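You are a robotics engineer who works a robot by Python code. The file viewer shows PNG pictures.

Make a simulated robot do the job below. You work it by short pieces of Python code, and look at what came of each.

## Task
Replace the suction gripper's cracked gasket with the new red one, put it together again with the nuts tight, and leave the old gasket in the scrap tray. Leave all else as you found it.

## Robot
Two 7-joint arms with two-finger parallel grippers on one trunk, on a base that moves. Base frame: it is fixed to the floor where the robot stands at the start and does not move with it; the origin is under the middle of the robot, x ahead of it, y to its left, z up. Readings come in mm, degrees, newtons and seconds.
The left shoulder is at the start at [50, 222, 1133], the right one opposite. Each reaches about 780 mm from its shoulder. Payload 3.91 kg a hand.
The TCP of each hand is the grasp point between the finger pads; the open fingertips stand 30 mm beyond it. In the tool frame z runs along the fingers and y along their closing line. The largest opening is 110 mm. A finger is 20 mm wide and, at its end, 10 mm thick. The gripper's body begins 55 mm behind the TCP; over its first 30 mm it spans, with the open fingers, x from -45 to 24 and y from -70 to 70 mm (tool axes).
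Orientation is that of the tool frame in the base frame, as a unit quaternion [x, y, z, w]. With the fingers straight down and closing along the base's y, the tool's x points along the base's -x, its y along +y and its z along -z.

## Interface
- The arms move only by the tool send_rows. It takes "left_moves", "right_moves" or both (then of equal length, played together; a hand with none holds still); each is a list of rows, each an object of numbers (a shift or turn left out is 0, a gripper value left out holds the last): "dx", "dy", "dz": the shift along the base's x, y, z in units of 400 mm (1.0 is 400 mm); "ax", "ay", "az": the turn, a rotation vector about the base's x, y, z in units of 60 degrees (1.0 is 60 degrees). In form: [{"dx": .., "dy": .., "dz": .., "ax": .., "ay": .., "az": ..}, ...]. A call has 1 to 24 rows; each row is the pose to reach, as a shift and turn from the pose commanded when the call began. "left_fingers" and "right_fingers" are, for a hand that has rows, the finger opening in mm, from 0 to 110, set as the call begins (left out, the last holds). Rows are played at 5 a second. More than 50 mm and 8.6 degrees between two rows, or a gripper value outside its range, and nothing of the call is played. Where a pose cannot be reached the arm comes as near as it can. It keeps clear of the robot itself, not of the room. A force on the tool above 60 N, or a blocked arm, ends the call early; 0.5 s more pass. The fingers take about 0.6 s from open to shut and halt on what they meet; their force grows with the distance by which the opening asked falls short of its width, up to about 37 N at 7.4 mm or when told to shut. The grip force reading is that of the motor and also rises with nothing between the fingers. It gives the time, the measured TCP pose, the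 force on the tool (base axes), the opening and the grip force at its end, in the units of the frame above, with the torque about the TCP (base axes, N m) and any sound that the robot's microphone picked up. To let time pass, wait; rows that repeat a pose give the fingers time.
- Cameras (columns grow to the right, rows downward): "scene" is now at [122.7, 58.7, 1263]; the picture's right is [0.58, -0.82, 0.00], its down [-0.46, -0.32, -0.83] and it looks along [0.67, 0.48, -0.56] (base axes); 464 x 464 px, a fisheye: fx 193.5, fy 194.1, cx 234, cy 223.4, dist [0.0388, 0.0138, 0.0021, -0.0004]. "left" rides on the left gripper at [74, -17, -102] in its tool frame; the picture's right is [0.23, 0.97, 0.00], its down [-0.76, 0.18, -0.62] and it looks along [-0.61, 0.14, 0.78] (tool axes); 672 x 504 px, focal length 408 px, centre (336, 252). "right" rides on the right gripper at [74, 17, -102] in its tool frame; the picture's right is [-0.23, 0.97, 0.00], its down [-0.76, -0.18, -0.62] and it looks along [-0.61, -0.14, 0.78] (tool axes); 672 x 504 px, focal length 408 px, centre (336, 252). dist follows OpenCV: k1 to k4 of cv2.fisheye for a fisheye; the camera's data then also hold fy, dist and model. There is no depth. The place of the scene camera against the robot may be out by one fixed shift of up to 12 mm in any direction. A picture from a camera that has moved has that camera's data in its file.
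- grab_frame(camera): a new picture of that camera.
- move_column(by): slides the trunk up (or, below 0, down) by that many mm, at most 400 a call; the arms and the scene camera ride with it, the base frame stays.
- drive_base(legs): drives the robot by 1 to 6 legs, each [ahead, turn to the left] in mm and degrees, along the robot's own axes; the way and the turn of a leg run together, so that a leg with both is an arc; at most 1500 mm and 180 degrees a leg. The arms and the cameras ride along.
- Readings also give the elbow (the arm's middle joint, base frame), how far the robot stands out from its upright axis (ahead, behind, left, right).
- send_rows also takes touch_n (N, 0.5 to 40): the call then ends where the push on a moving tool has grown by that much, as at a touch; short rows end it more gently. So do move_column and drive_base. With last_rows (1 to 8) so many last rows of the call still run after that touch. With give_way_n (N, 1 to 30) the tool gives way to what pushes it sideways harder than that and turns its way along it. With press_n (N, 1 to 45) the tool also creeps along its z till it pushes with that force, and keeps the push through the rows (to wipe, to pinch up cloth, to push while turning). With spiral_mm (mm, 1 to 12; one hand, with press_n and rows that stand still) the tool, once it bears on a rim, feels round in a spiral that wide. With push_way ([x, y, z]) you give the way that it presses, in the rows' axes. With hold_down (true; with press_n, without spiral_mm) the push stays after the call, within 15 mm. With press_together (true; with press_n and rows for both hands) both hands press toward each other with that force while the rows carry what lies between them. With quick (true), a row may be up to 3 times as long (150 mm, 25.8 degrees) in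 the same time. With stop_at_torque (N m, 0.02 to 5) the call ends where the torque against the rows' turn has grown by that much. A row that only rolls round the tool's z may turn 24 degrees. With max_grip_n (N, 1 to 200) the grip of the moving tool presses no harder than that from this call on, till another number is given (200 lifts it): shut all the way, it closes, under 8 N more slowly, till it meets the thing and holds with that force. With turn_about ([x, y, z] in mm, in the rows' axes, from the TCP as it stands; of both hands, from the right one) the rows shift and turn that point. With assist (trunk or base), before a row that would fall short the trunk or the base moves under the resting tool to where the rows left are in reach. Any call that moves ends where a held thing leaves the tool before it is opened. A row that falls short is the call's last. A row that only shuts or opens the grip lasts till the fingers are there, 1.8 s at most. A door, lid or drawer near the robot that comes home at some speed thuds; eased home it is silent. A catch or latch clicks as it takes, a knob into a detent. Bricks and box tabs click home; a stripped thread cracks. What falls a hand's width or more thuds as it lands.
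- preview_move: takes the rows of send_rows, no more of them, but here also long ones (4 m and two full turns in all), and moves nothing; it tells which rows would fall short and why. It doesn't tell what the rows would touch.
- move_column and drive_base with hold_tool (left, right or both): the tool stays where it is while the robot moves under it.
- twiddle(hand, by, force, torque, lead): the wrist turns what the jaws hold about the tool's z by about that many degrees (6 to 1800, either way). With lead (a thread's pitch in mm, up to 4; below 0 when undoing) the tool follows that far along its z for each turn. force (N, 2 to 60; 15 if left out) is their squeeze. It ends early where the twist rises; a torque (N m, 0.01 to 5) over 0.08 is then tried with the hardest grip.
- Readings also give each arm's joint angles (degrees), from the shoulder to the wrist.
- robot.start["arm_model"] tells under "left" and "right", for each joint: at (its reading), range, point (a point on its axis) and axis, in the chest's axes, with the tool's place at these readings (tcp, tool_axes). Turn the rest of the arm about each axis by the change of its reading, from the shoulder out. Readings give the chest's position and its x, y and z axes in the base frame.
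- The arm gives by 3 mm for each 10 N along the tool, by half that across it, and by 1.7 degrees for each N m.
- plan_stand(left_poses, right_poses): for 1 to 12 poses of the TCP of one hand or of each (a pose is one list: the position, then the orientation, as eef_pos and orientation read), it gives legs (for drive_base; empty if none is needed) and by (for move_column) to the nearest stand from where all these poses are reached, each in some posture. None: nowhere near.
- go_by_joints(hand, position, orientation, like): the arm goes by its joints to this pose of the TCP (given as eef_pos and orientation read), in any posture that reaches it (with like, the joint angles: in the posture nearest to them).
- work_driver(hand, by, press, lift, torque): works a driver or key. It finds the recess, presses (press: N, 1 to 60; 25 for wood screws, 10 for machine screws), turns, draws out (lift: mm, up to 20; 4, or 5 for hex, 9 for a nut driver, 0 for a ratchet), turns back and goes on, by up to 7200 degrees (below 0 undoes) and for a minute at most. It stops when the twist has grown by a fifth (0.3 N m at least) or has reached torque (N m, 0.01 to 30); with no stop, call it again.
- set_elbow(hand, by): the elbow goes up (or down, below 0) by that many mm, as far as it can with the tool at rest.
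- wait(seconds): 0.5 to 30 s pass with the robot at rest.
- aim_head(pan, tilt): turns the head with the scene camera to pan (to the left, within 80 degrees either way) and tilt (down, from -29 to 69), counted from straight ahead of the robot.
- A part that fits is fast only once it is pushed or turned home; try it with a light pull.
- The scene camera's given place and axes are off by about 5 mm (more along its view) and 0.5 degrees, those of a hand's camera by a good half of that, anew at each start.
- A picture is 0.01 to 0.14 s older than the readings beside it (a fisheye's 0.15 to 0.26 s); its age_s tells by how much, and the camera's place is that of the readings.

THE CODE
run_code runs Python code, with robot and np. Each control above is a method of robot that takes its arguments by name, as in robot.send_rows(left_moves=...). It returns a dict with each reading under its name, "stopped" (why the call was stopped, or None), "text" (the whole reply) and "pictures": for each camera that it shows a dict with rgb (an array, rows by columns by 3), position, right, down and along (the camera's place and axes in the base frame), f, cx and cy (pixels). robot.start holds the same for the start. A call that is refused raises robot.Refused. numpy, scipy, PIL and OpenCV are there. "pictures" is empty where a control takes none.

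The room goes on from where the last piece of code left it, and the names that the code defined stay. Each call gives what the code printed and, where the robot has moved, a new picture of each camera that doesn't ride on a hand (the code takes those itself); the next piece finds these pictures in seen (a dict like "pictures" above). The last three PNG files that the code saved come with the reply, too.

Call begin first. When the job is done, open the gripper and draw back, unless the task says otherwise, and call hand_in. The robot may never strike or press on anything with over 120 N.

Request:
begin()

```text
The code runs in /workdir/runs/start0.
clock: 0.0
left_eef_pos: [160.6, 551.7, 1104.3]
left_orientation: [0.0, 1.0, 0.0, -0.001]
left_contact_force: [0.2, 0.2, -0.5]
left_moment: [-0.01, -0.01, 0.05]
left_grip_width: 110.0
left_finger_force: 0.0
left_joint angles: [108.0, 15.5, 66.8, 106.0, 67.9, 101.8, 52.6]
left_elbow: [315.1, 318.0, 1227.6]
right_eef_pos: [334.4, 64.0, 1171.8]
right_orientation: [0.0, 1.0, 0.001, 0.0]
right_contact_force: [1.1, 0.3, 0.0]
right_moment: [0.02, 0.01, 0.01]
right_grip_width: 109.9
right_finger_force: 0.1
right_joint angles: [121.6, 2.4, -81.5, 83.5, -59.1, 101.9, -93.2]
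right_elbow: [302.7, -213.1, 1290.3]
trunk travel left (down, up): [-375.0, 107.0]
robot x, y, heading: [0.2, -2.5, 0.0]
stands out: [384.0, 293.0, 624.0, 293.0]
chest position: [0.2, 0.6, 1132.6]
chest axes: [[1.0, 0.0, 0.0], [0.0, 1.0, 0.0], [0.0, 0.0, 1.0]]
head pan, tilt: [35.4, 34.1]
at 0 s; pictures: scene
```

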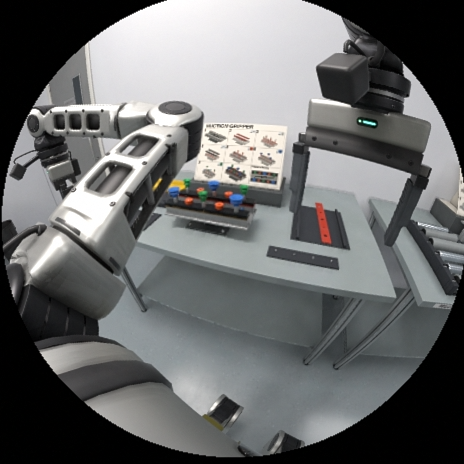

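```python
from PIL import Image
import cv2, json
print(robot.start.keys())
print(robot.start['arm_model'])
def save(p,name,scale=1):
    im=Image.fromarray(p['rgb'])
    if scale!=1: im=im.resize((int(im.width*scale),int(im.height*scale)),Image.LANCZOS)
    im.save(name)
for c in ['left','right','scene']:
    r=robot.grab_frame(camera=c)
    p=r['pictures'][c]
    print({k:v for k,v in p.items() if k!='rgb'})
    save(p,c+'.png',2 if c=='scene' else 1)
print(r['text'])
```

```text
dict_keys(['stopped', 'text', 'clock', 'left_eef_pos', 'left_orientation', 'left_contact_force', 'left_moment', 'left_grip_width', 'left_finger_force', 'left_joint angles', 'left_elbow', 'right_eef_pos', 'right_orientation', 'right_contact_force', 'right_moment', 'right_grip_width', 'right_finger_force', 'right_joint angles', 'right_elbow', 'trunk travel left (down, up)', 'robot x, y, heading', 'stands out', 'chest position', 'chest axes', 'head pan, tilt', 'pictures', 'arm_model'])
{'left': {'at': [107.99, 15.51, 66.82, 106.0, 67.91, 101.81, 52.61], 'range': [[-66.0, 170.0], [-23.0, 147.0], [-147.0, 147.0], [2.0, 144.0], [-164.0, 164.0], [-115.0, 115.0], [-172.0, 172.0]], 'point': [[50.0, 157.8, 0.0], [50.0, 222.2, 0.0], [131.8, 246.1, 26.6], [315.6, 319.5, 94.5], [276.5, 401.3, 120.8], [160.2, 553.6, 160.9], [160.2, 553.6, 105.9]], 'axis': [[0.0, -1.0, 0.0], [-0.3088, 0.0, 0.9511], [-0.9165, -0.2674, -0.2976], [-0.1838, -0.3792, 0.9069], [0.5942, -0.7778, -0.2048], [-0.7947, -0.607, -0.0002], [0.0, -0.0002, 1.0]], 'slides': [False, False, False, False, False, False, False], 'tcp': [160.2, 553.6, -29.1], 'tool_axes': [[-1.0, 0.0003, 0.0], [0.0003, 1.0, 0.0002], [0.0, 0.0002, -1.0]]}, 'right': {'at': [121.59, 2.37, -81.47, 83.46, -59.06, 101.86, -93.21], 'range': [[-66.0, 170.0], [-23.0, 147.0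], [-147.0, 147.0], [2.0, 144.0], [-164.0, 164.0], [-115.0, 115.0], [-172.0, 172.0]], 'point': [[50.0, -157.8, 0.0], [50.0, -222.2, 0.0], [126.0, -225.9, 46.7], [302.4, -214.8, 158.7], [324.4, -127.8, 187.8], [335.1, 63.5, 228.2], [335.1, 63.5, 173.2]], 'axis': [[0.0, -1.0, 0.0], [0.5239, 0.0, -0.8518], [0.8511, -0.0414, 0.5234], [-0.5233, -0.1482, 0.8392], [0.0544, 0.977, 0.2064], [-0.9985, 0.0556, -0.0001], [0.0002, 0.001, -1.0]], 'slides': [False, False, False, False, False, False, False], 'tcp': [335.1, 63.7, 38.2], 'tool_axes': [[-1.0, -0.0003, -0.0002], [-0.0003, 1.0, 0.001], [0.0002, 0.001, -1.0]]}}
{'position': array([  84.9,  536. , 1206.6]), 'right': array([-2.268e-01,  9.739e-01, -2.000e-04]), 'down': array([0.7609, 0.1774, 0.6241]), 'along': array([ 0.6079,  0.1414, -0.7814]), 'f': 407.6, 'cx': 336.0, 'cy': 252.0, 'age_s': 0.039}
{'position': array([ 262.3,   80.5, 1273.3]), 'right': array([2.282e-01, 9.736e-01, 5.000e-04]), 'down': array([ 0.7612, -0.1788,  0.6233]), 'along': array([ 0.6071, -0.1418, -0.7819]), 'f': 407.6, 'cx': 336.0, 'cy': 252.0, 'age_s': 0.026}
{'position': array([ 122.7,   58.7, 1263. ]), 'right': array([ 0.579 , -0.8154,  0.    ]), 'down': array([-0.4576, -0.3249, -0.8277]), 'along': array([ 0.6749,  0.4792, -0.5612]), 'f': 193.5, 'cx': 234.0, 'cy': 223.4, 'fy': 194.1, 'dist': array([ 0.0388,  0.0138,  0.0021, -0.0004]), 'model': 'fisheye', 'age_s': 0.223}
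taken
at 0 s; pictures: left.png, right.png, scene.png
```

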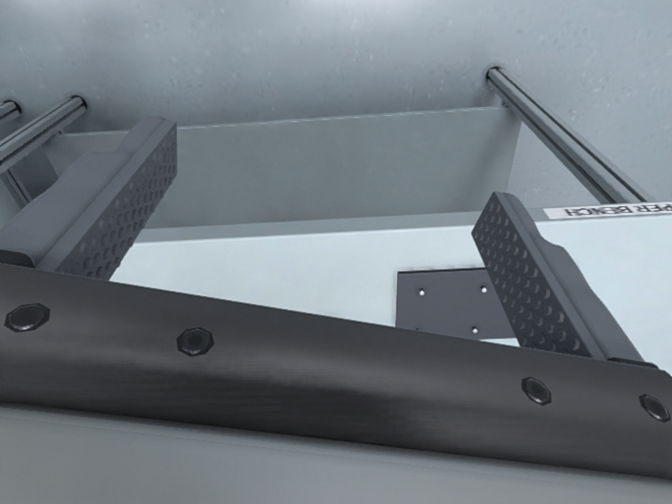

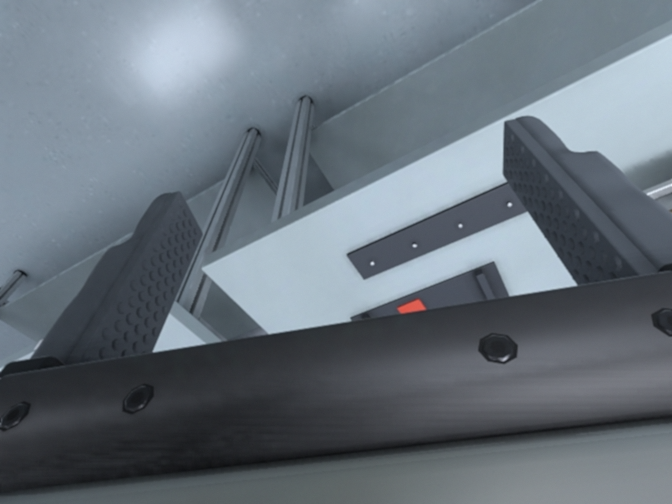

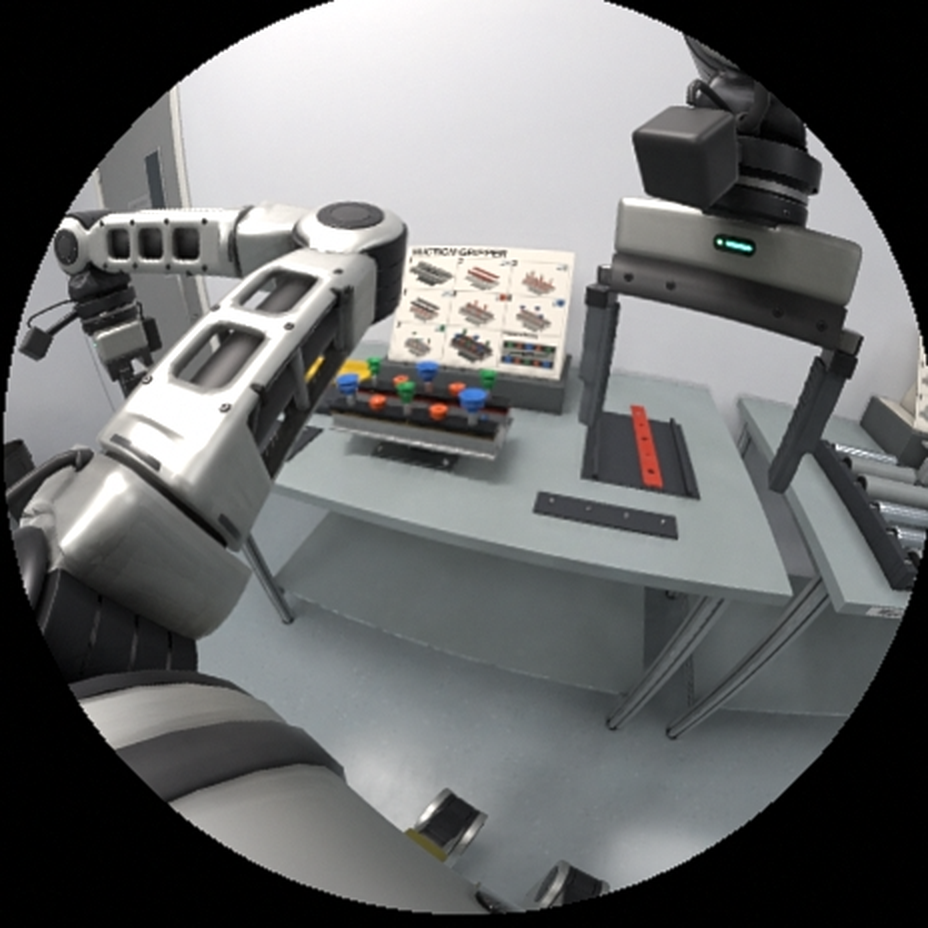

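```python
from scipy.spatial.transform import Rotation as Rot
import time
def ray(p,u,v):
    if p.get('model')=='fisheye':
        K=np.array([[p['f'],0,p['cx']],[0,p['fy'],p['cy']],[0,0,1.]])
        xd=(u-p['cx'])/p['f']; yd=(v-p['cy'])/p['fy']
        td=np.hypot(xd,yd); k=p['dist']; t=td
        for i in range(20):
            f=t*(1+k[0]*t**2+k[1]*t**4+k[2]*t**6+k[3]*t**8)-td
            df=1+3*k[0]*t**2+5*k[1]*t**4+7*k[2]*t**6+9*k[3]*t**8
            t-=f/df
        s=np.sin(t)/max(td,1e-9)
        d=xd*s*p['right']+yd*s*p['down']+np.cos(t)*p['along']
    else:
        d=(u-p['cx'])/p['f']*p['right']+(v-p['cy'])/p['f']*p['down']+p['along']
    return np.array(p['position'],float),d/np.linalg.norm(d)
def proj(p,X):
    d=np.array(X,float)-p['position']
    x,y,z=d@p['right'],d@p['down'],d@p['along']
    if p.get('model')=='fisheye':
        r=np.hypot(x,y); t=np.arctan2(r,z); k=p['dist']
        td=t*(1+k[0]*t**2+k[1]*t**4+k[2]*t**6+k[3]*t**8)
        return np.array([p['cx']+p['f']*td*x/r,p['cy']+p['fy']*td*y/r])
    return np.array([p['cx']+p['f']*x/z,p['cy']+p['f']*y/z])
def onz(p,u,v,z):
    o,d=ray(p,u,v); return o+d*(z-o[2])/d[2]
def tri(*obs):
    A=np.zeros((3,3));b=np.zeros(3);rs=[]
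    for p,u,v in obs:
        o,d=ray(p,u,v);M=np.eye(3)-np.outer(d,d);A+=M;b+=M@o;rs.append((o,M))
    X=np.linalg.solve(A,b)
    return X,[round(float(np.linalg.norm(M@(X-o))),1) for o,M in rs]
def grab(c):
    return robot.grab_frame(camera=c)['pictures'][c]
np.set_printoptions(precision=1,suppress=True)
S0=grab('scene');L0=grab('left');R0=grab('right')
print(tri((S0,677/2,538/2),(R0,346,254)))
print(tri((S0,677/2,518/2),(R0,363,279)))
print(tri((S0,791/2,594/2),(R0,202,267)))
for nm,(u,v) in dict(c=(791,594),c2=(270,484),e=(500,545),back=(700,385),grip=(420,460)).items():
    print(nm,onz(S0,u/2,v/2,850))
print(tri((S0,612/2,725/2),(R0,306,100)))
```

```text
(array([592.5,  12.8, 857.4]), [4.2, 4.2])
(array([651.4,  22.9, 846.3]), [6.2, 6.2])
(array([ 570.3, -180. ,  858. ]), [3.6, 3.6])
c [ 581.5 -188.9  850. ]
c2 [317.5 632.  850. ]
e [445.4 232.6 850. ]
back [1272.    45.1  850. ]
grip [534.  457.9 850. ]
(array([ 654.6, -115.4,  -23.3]), [8.2, 8.2])
at 0 s; pictures: none, as the robot has not moved
```

```python
ims=[]
for pan,tilt in [(78,35),(-20,35),(-78,35)]:
    r=robot.aim_head(pan=pan,tilt=tilt)
    p=grab('scene'); ims.append(p['rgb'])
Image.fromarray(np.hstack(ims)).save('a.png')
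r=robot.aim_head(pan=30,tilt=25)
S1=grab('scene')
Image.fromarray(S1['rgb'][100:280,140:320]).resize((900,900),Image.BICUBIC).save('b.png')
print(r['text'])
```

```text
clock: 7.6
left_eef_pos: [160.6, 551.7, 1104.3]
left_orientation: [0.0, 1.0, 0.0, -0.001]
left_contact_force: [-0.7, 0.2, 0.5]
left_moment: [0.03, 0.0, -0.01]
left_grip_width: 110.0
left_finger_force: 0.1
left_joint angles: [108.0, 15.5, 66.8, 106.0, 67.9, 101.8, 52.6]
left_elbow: [315.1, 318.0, 1227.6]
right_eef_pos: [334.4, 64.0, 1171.8]
right_orientation: [0.0, 1.0, 0.001, 0.0]
right_contact_force: [0.1, 0.5, -0.7]
right_moment: [-0.01, -0.01, 0.06]
right_grip_width: 109.9
right_finger_force: 0.1
right_joint angles: [121.6, 2.4, -81.5, 83.5, -59.1, 101.9, -93.2]
right_elbow: [302.7, -213.1, 1290.3]
trunk travel left (down, up): [-375.0, 107.0]
robot x, y, heading: [0.2, -2.5, 0.0]
stands out: [384.0, 293.0, 624.0, 293.0]
chest position: [0.2, 0.6, 1132.6]
chest axes: [[1.0, 0.0, 0.0], [0.0, 1.0, 0.0], [0.0, 0.0, 1.0]]
head pan, tilt: [30.1, 25.1]
at 8 s; pictures: scene, a.png, b.png
```

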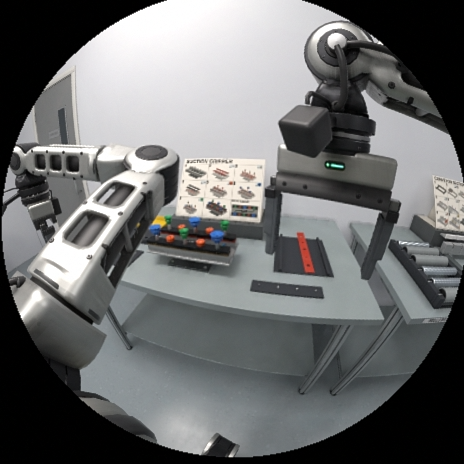

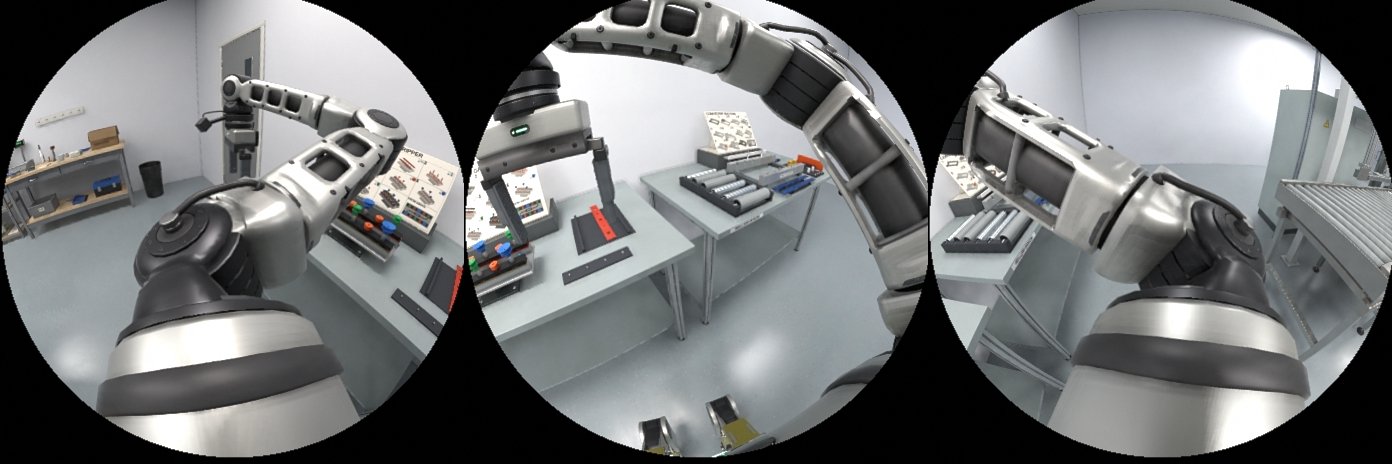

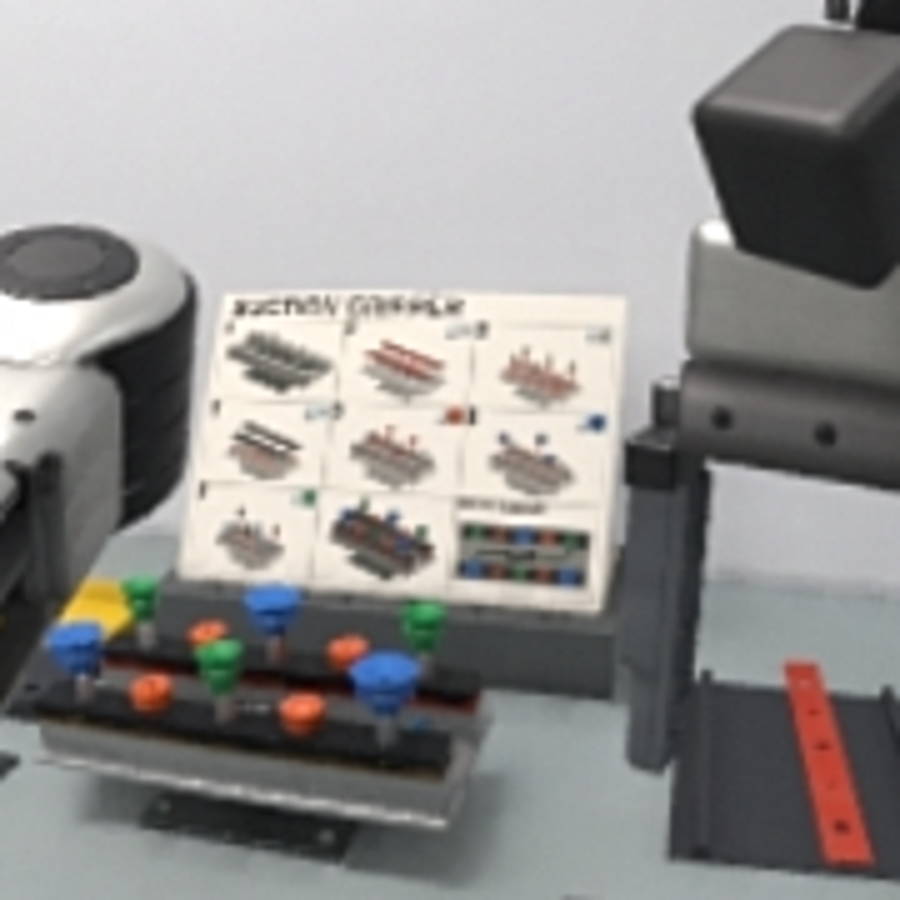

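```python
r=robot.drive_base(legs=[[0,88],[290,0],[0,-70]])
print(r['text'])
r=robot.aim_head(pan=0,tilt=35)
S2=grab('scene'); save(S2,'a.png',2)
```

```text
clock: 16.6
left_eef_pos: [-30.0, 859.6, 1104.3]
left_orientation: [-0.167, 0.986, 0.0, 0.0]
left_contact_force: [0.1, 0.0, 0.4]
left_moment: [0.01, 0.01, 0.01]
left_grip_width: 110.0
left_finger_force: 0.0
left_joint angles: [108.0, 15.6, 66.8, 106.0, 67.9, 101.8, 52.5]
left_elbow: [195.7, 689.9, 1226.6]
right_eef_pos: [296.5, 455.1, 1170.6]
right_orientation: [-0.167, 0.986, 0.0, -0.001]
right_contact_force: [0.1, -0.9, 0.3]
right_moment: [-0.04, 0.02, -0.02]
right_grip_width: 109.9
right_finger_force: 0.1
right_joint angles: [121.5, 2.3, -81.4, 83.4, -59.1, 101.9, -93.2]
right_elbow: [358.2, 181.5, 1291.7]
trunk travel left (down, up): [-375.0, 107.0]
robot x, y, heading: [-1.0, 284.8, 19.3]
stands out: [384.0, 293.0, 624.0, 293.0]
chest position: [1.9, 284.2, 1132.9]
chest axes: [[0.9442, 0.3293, 0.0], [-0.3293, 0.9442, 0.0001], [0.0001, -0.0001, 1.0]]
head pan, tilt: [30.1, 25.1]
at 18 s; pictures: scene, a.png
```

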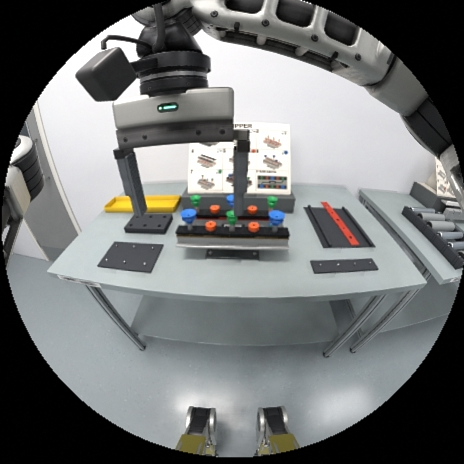

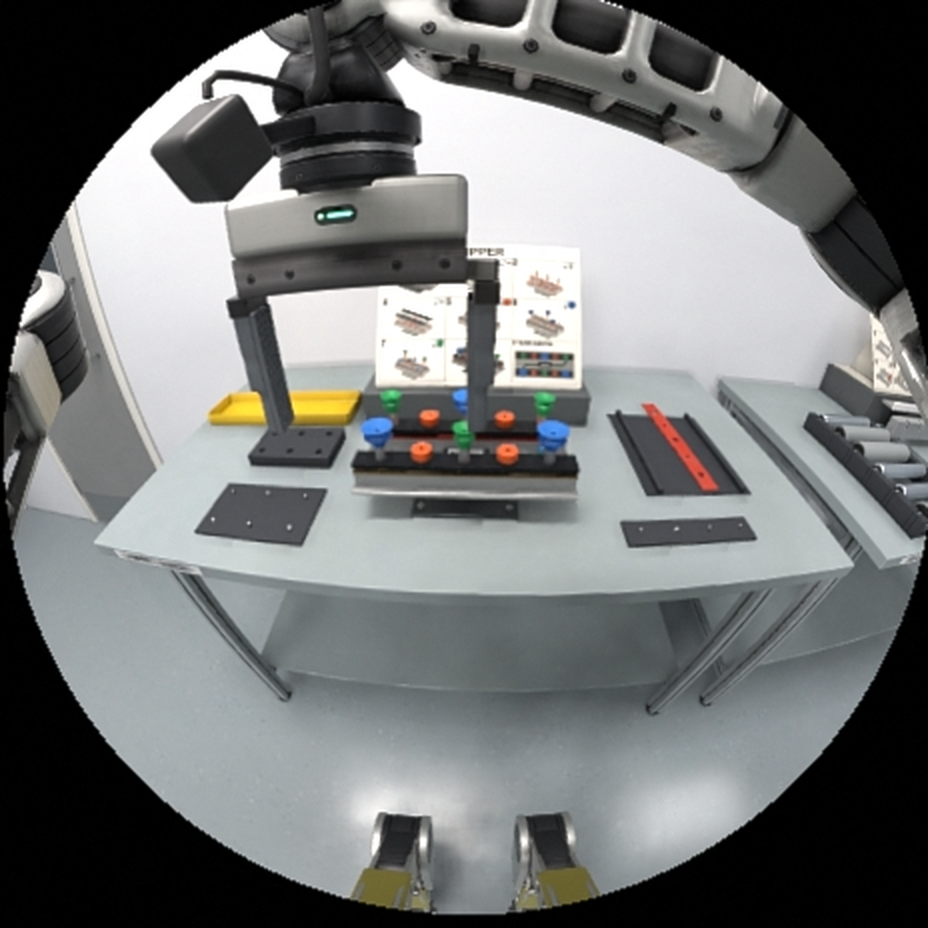

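```python
H=np.radians(18.0)
def RB(): return Rot.from_euler('z',H)
def toB(X): return RB().inv().apply(np.array(X,float))
def toW(X): return RB().apply(np.array(X,float))
for nm,(u,v,z) in dict(fl=(95,545,855),fr=(852,566,855),fm=(470,587,855),pinpl=(260,515,858),block=(298,440,880),tray=(290,405,865),nutpl=(688,531,858),g1=(712,490,870),g2=(648,404,870),base=(465,515,858),post=(480,420,855),backl=(330,362,855)).items():
    print(nm,toB(onz(S2,u/2,v/2,z)))
a=onz(S2,95/2,545/2,855);b=onz(S2,852/2,566/2,855);print(np.degrees(np.arctan2(*(a-b)[[1,0]]))-90)
print('blueR',toB(tri((S2,553/2,430/2),(S0,473/2,397/2))[0]))
print('blueL',toB(tri((S2,377/2,428/2),(S0,347/2,381/2))[0]))
print('greenR',toB(tri((S2,545/2,398/2),(S0,488/2,373/2))[0]))
print('posterTR',toB(tri((S2,580/2,248/2),(S0,575/2,252/2))[0]))
print('posterBR',toB(tri((S2,582/2,391/2),(S0,560/2,382/2))[0]))
print('posterBL',toB(tri((S2,375/2,387/2),(S0,388/2,362/2))[0]))
ST=dict(r)
R0q=Rot.from_quat([0,1,0,0])
def ori(yaw=0,pitch=0,roll=0):
    return RB()*Rot.from_euler('x',roll,degrees=True)*Rot.from_euler('y',-pitch,degrees=True)*Rot.from_euler('z',yaw,degrees=True)*R0q
def upd(r):
    global ST
    if 'left_eef_pos' in r: ST=dict(r)
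    return r
def pose(h):
    return np.array(ST[h+'_eef_pos'],float),Rot.from_quat(ST[h+'_orientation'])
def show(h,r=None):
    r=r or ST
    p,R=pose(h)
    E=(RB().inv()*R*R0q.inv()).as_euler('ZYX',degrees=True)
    print(h,'B',toB(p),'ypr',E,'F',toB(r[h+'_contact_force']),'M',[round(float(x),2) for x in toB(r[h+'_moment'])],'w',r[h+'_grip_width'],'gf',r[h+'_finger_force'],'stop',r['stopped'],'t',r['clock'])
def mkrows(dp,rv,step=40,astep=7,n=None):
    n=n or max(1,int(np.ceil(max(np.linalg.norm(dp)/step,np.degrees(np.linalg.norm(rv))/astep))))
    return [dict(zip(['dx','dy','dz','ax','ay','az'],[float(x) for x in np.r_[dp*(i/n)/400,np.degrees(rv)*(i/n)/60]])) for i in range(1,n+1)]
def prev(h,PB,R=None):
    p,R1=pose(h); R=R1 if R is None else R
    rows=mkrows(toW(PB)-p,(R*R1.inv()).as_rotvec(),n=8)
    return robot.preview_move(**{h+'_moves':rows})['text']
print(r['text'])
```

```text
fl [505.8 915.3 855. ]
fr [ 485.8 -346.8  855. ]
fm [508.3 276.1 855. ]
pinpl [613.  607.3 858. ]
block [789.7 602.2 880. ]
tray [953.1 694.4 865. ]
nutpl [591.2 -52.5 858. ]
g1 [ 669.6 -132.2  870. ]
g2 [ 965.5 -121.1  870. ]
base [632.2 285.5 858. ]
post [904.9 262.2 855. ]
backl [1224.5  689.5  855. ]
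17.089147748856035
blueR [651.2 170.9 992.7]
blueL [651.5 401.8 992.3]
greenR [734.2 169.4 997.6]
posterTR [1066.8   56.  1183.1]
posterBR [928.   53.8 914.4]
posterBL [943.9 482.6 907.2]
clock: 18.0
left_eef_pos: [-29.8, 859.7, 1104.2]
left_orientation: [-0.167, 0.986, 0.0, 0.0]
left_contact_force: [-0.7, 0.1, 0.6]
left_moment: [0.01, -0.01, 0.01]
left_grip_width: 110.0
left_finger_force: 0.2
left_joint angles: [108.0, 15.6, 66.8, 106.0, 67.9, 101.8, 52.5]
left_elbow: [195.7, 689.9, 1226.6]
right_eef_pos: [296.3, 455.0, 1170.6]
right_orientation: [-0.167, 0.986, 0.0, -0.001]
right_contact_force: [0.1, -0.2, -0.7]
right_moment: [0.01, 0.05, -0.02]
right_grip_width: 109.9
right_finger_force: 0.2
right_joint angles: [121.5, 2.3, -81.4, 83.5, -59.1, 101.9, -93.2]
right_elbow: [358.9, 181.3, 1291.9]
trunk travel left (down, up): [-375.0, 107.0]
robot x, y, heading: [-1.0, 284.8, 19.3]
stands out: [384.0, 293.0, 624.0, 293.0]
chest position: [1.8, 284.3, 1132.9]
chest axes: [[0.9443, 0.3291, 0.0], [-0.3291, 0.9443, 0.0], [0.0, 0.0, 1.0]]
head pan, tilt: [0.0, 35.0]
at 18 s; pictures: none, as the robot has not moved
```

```python
def go(h,PB,R=None,fingers=None,step=40,astep=7,quiet=False,hold=0,**kw):
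    for k in range(4):
        p,R1=pose(h); Rt=R1 if R is None else R
        dp=toW(PB)-p; rv=(Rt*R1.inv()).as_rotvec()
        rows=mkrows(dp,rv,step,astep); more=len(rows)>24-hold
        rows=rows[:24-hold]
        if not more: rows+= [rows[-1]]*hold
        a={h+'_moves':rows}
        if fingers is not None: a[h+'_fingers']=fingers
        r=upd(robot.send_rows(**a,**kw))
        if r['stopped'] or not more: break
    if not quiet or r['stopped']: show(h)
    ex=[l for l in r['text'].split('\n') if not l.startswith(('clock','left_','right_','trunk','robot x','stands','chest','head pan','at '))]
    if ex: print('  TEXT:',ex)
    return r
r=upd(robot.drive_base(legs=[[60,-1.3]]))
print(r['robot x, y, heading'],r['stopped']); show('right'); show('left')
print(prev('right',[740,250,1150],ori(0,50)))
print(prev('left',[480,620,1150],ori(0,0)))
```

```text
[57.5, 303.8, 17.7] None
right B [ 482.7  335.  1169.5] ypr [-0.2  0.1  0.1] F [-0.2 -0.2 -0.4] M [-0.01, -0.02, -0.01] w 109.9 gf 0.0 stop None t 19.4
left B [ 308.1  824.6 1104. ] ypr [-0.2  0.  -0.1] F [-0.1 -0.7  0.6] M [0.0, -0.03, 0.02] w 110.0 gf 0.0 stop None t 19.4
every row is in reach
every row is in reach
at 19 s; pictures: scene
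```

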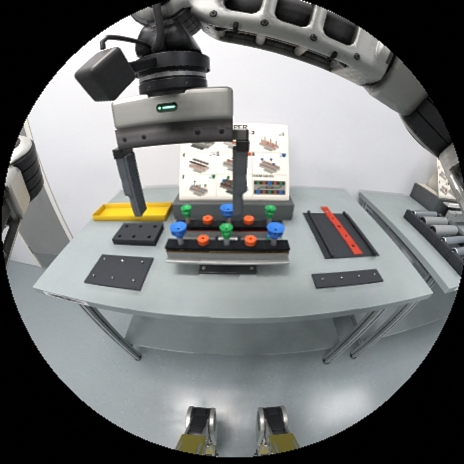

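```python
go('right',[740,250,1150],ori(0,52))
P1=grab('right')
Image.fromarray(P1['rgb'][::-1,::-1]).resize((1344,1008),Image.LANCZOS).save('a.png')
```

```text
right B [ 742.   250.8 1151.9] ypr [  0.4 -52.   -0.8] F [ 1.4 -0.3  0. ] M [0.0, 0.0, -0.04] w 109.9 gf 0.0 stop None t 21.4
  TEXT: ["right joints allow a turn about the tool's z of: [310.0, -70.0]"]
at 21 s; pictures: scene, a.png
```

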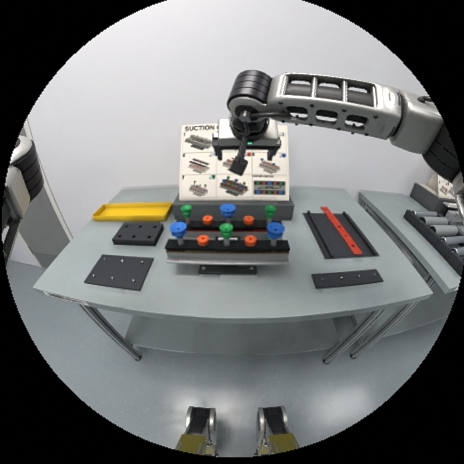

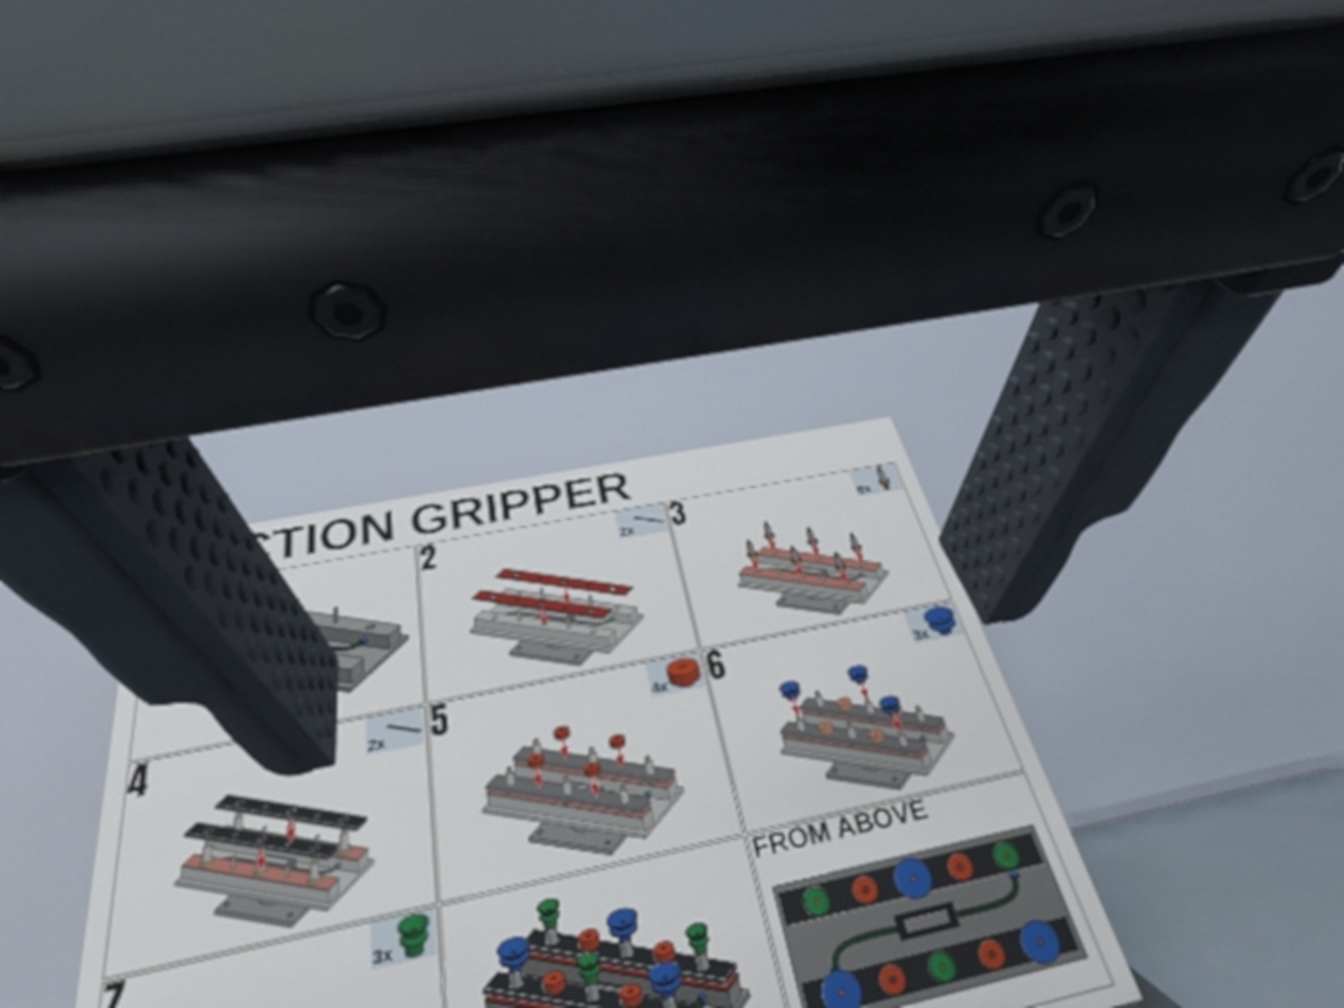

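```python
def flip(p,name,scale=2,box=None):
    a=p['rgb']
    if box: a=a[box[1]:box[3],box[0]:box[2]]
    im=Image.fromarray(a[::-1,::-1]); im.resize((int(im.width*scale),int(im.height*scale)),Image.BICUBIC).save(name)
def plane_img(p,O,ex,ey,w,h,s):
    # O,ex,ey in bench frame; w,h mm; s px/mm
    uu,vv=np.meshgrid(np.arange(int(w*s))/s,np.arange(int(h*s))/s)
    X=np.array(O,float)+uu[...,None]*np.array(ex,float)+vv[...,None]*np.array(ey,float)
    X=X@RB().as_matrix().T
    d=X-p['position'];x=d@p['right'];y=d@p['down'];z=d@p['along']
    if p.get('model')=='fisheye':
        r=np.hypot(x,y); t=np.arctan2(r,z); k=p['dist']
        td=t*(1+k[0]*t**2+k[1]*t**4+k[2]*t**6+k[3]*t**8)
        mu=p['cx']+p['f']*td*x/r;mv=p['cy']+p['fy']*td*y/r
    else:
        mu=p['cx']+p['f']*x/z;mv=p['cy']+p['f']*y/z
    return cv2.remap(p['rgb'],mu.astype('f4'),mv.astype('f4'),cv2.INTER_CUBIC)
go('right',[860,330,1170],ori(0,45))
P2=grab('right'); flip(P2,'a.png')
go('right',[860,170,1170],ori(0,45))
P3=grab('right'); flip(P3,'b.png')
go('right',[820,260,1120],ori(0,32))
P4=grab('right'); flip(P4,'c.png')
```

```text
right B [ 835.1  312.6 1163.8] ypr [ -0.2 -46.4   0.5] F [ 0.2  0.5 -0.1] M [0.0, -0.02, 0.0] w 109.9 gf 0.0 stop None t 22.9
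  TEXT: ['right hand out of reach, approached as far as the arm can: row 4 (row 4: the arm is stretched; short by 30.0 mm and 1.0 degrees)', "right joints allow a turn about the tool's z of: [310.0, -30.0]"]
right B [ 859.7  169.6 1171.7] ypr [  0.  -45.    0.1] F [ 1.6 -0.5  1. ] M [-0.01, 0.01, -0.01] w 109.9 gf 0.2 stop None t 24.1
  TEXT: ["right joints allow a turn about the tool's z of: [320.0, -20.0]"]
right B [ 819.5  260.4 1122.6] ypr [ -0.2 -32.   -0.3] F [-0.1  0.6 -0.2] M [0.03, 0.01, -0.02] w 109.9 gf 0.0 stop None t 25.2
  TEXT: ["right joints allow a turn about the tool's z of: [320.0, -20.0]"]
at 25 s; pictures: scene, a.png, b.png, c.png
```

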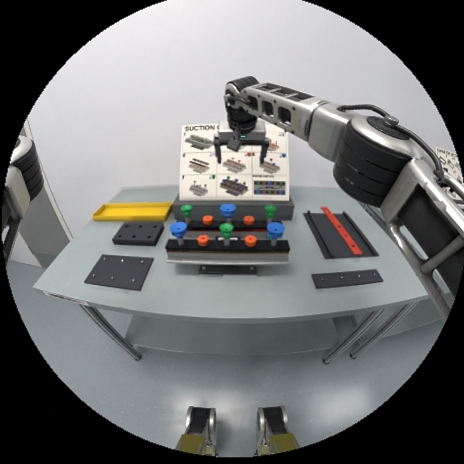

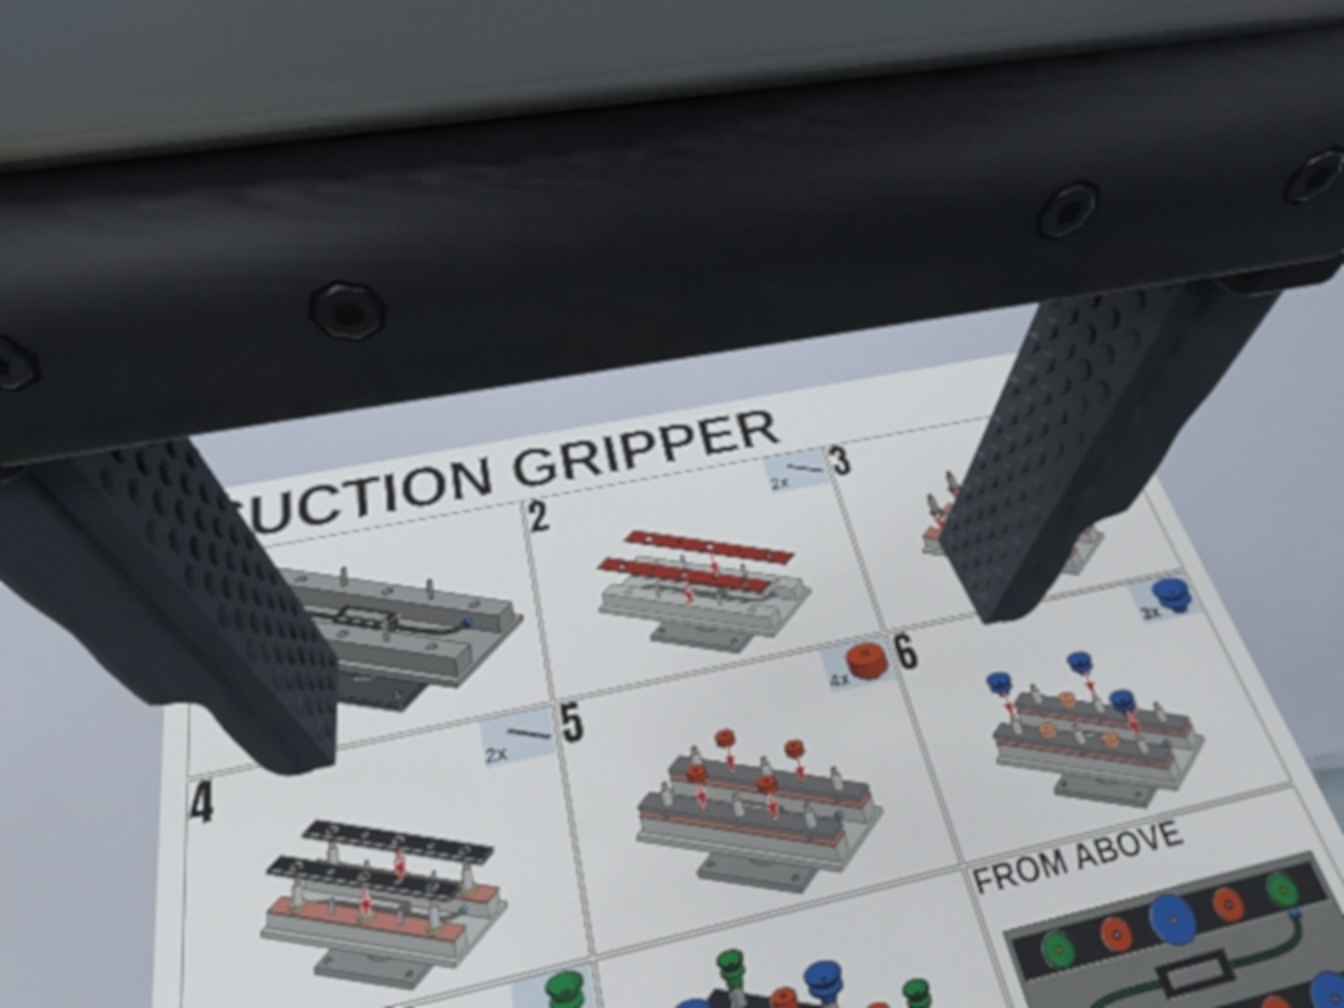

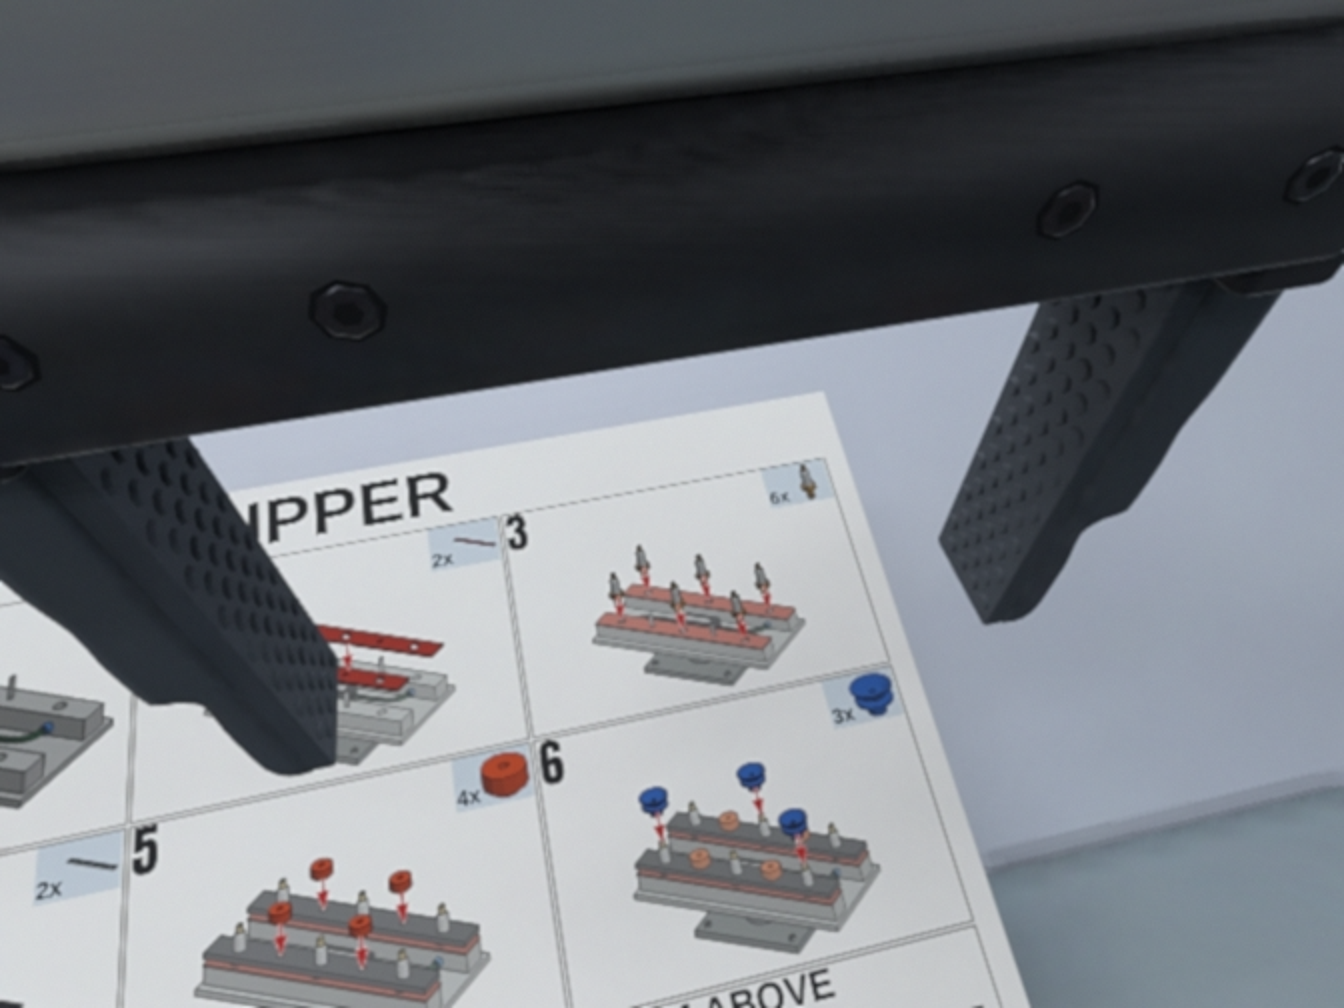

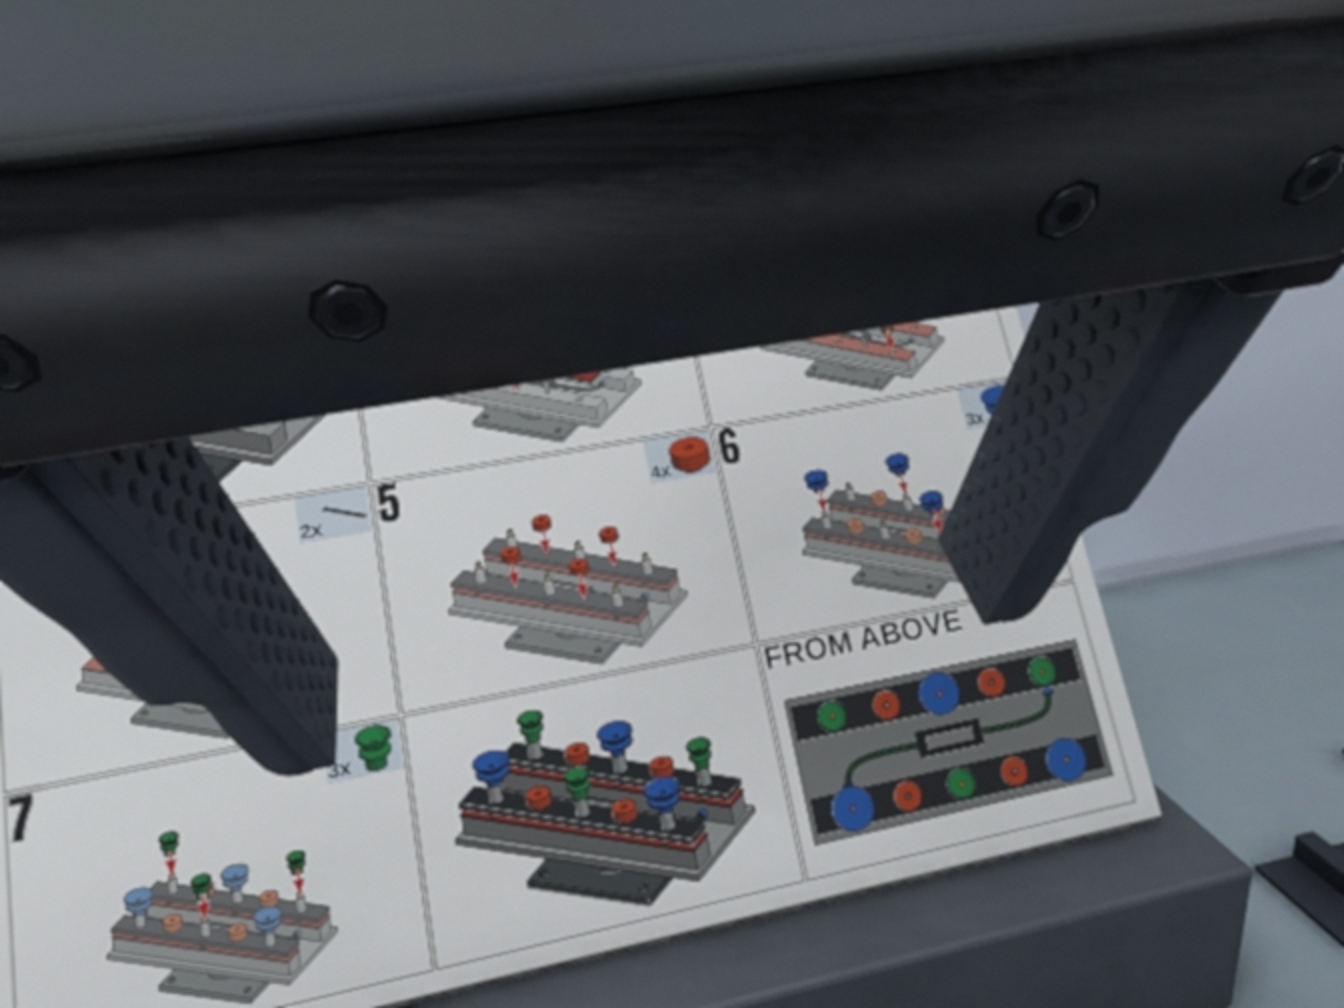

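```python
go('right',[640,260,1130],ori(0,-10))
G1=grab('right'); flip(G1,'a.png')
go('right',[560,260,1040],ori(0,15))
G2=grab('right'); flip(G2,'b.png')
go('right',[540,260,1000],ori(0,40))
G3=grab('right'); flip(G3,'c.png')
```

```text
right B [ 640.4  259.6 1128. ] ypr [ 0.1  9.9 -0.1] F [-0.4 -0.1  0.9] M [0.05, 0.02, 0.02] w 109.9 gf 0.0 stop None t 27.0
  TEXT: ["right joints allow a turn about the tool's z of: [320.0, -40.0]"]
right B [ 558.3  259.5 1040.7] ypr [  0.2 -15.1   0.4] F [-0.3  0.2 -0.9] M [0.01, -0.04, -0.04] w 109.9 gf 0.1 stop None t 28.3
  TEXT: ["right joints allow a turn about the tool's z of: [270.0, -70.0]"]
right B [ 540.8  260.1 1000.1] ypr [ -0.1 -40.   -0. ] F [-0.5 -0.4  1.2] M [-0.0, -0.01, -0.01] w 109.9 gf 0.1 stop None t 29.5
  TEXT: ["right joints allow a turn about the tool's z of: [260.0, -120.0]"]
at 30 s; pictures: scene, a.png, b.png, c.png
```

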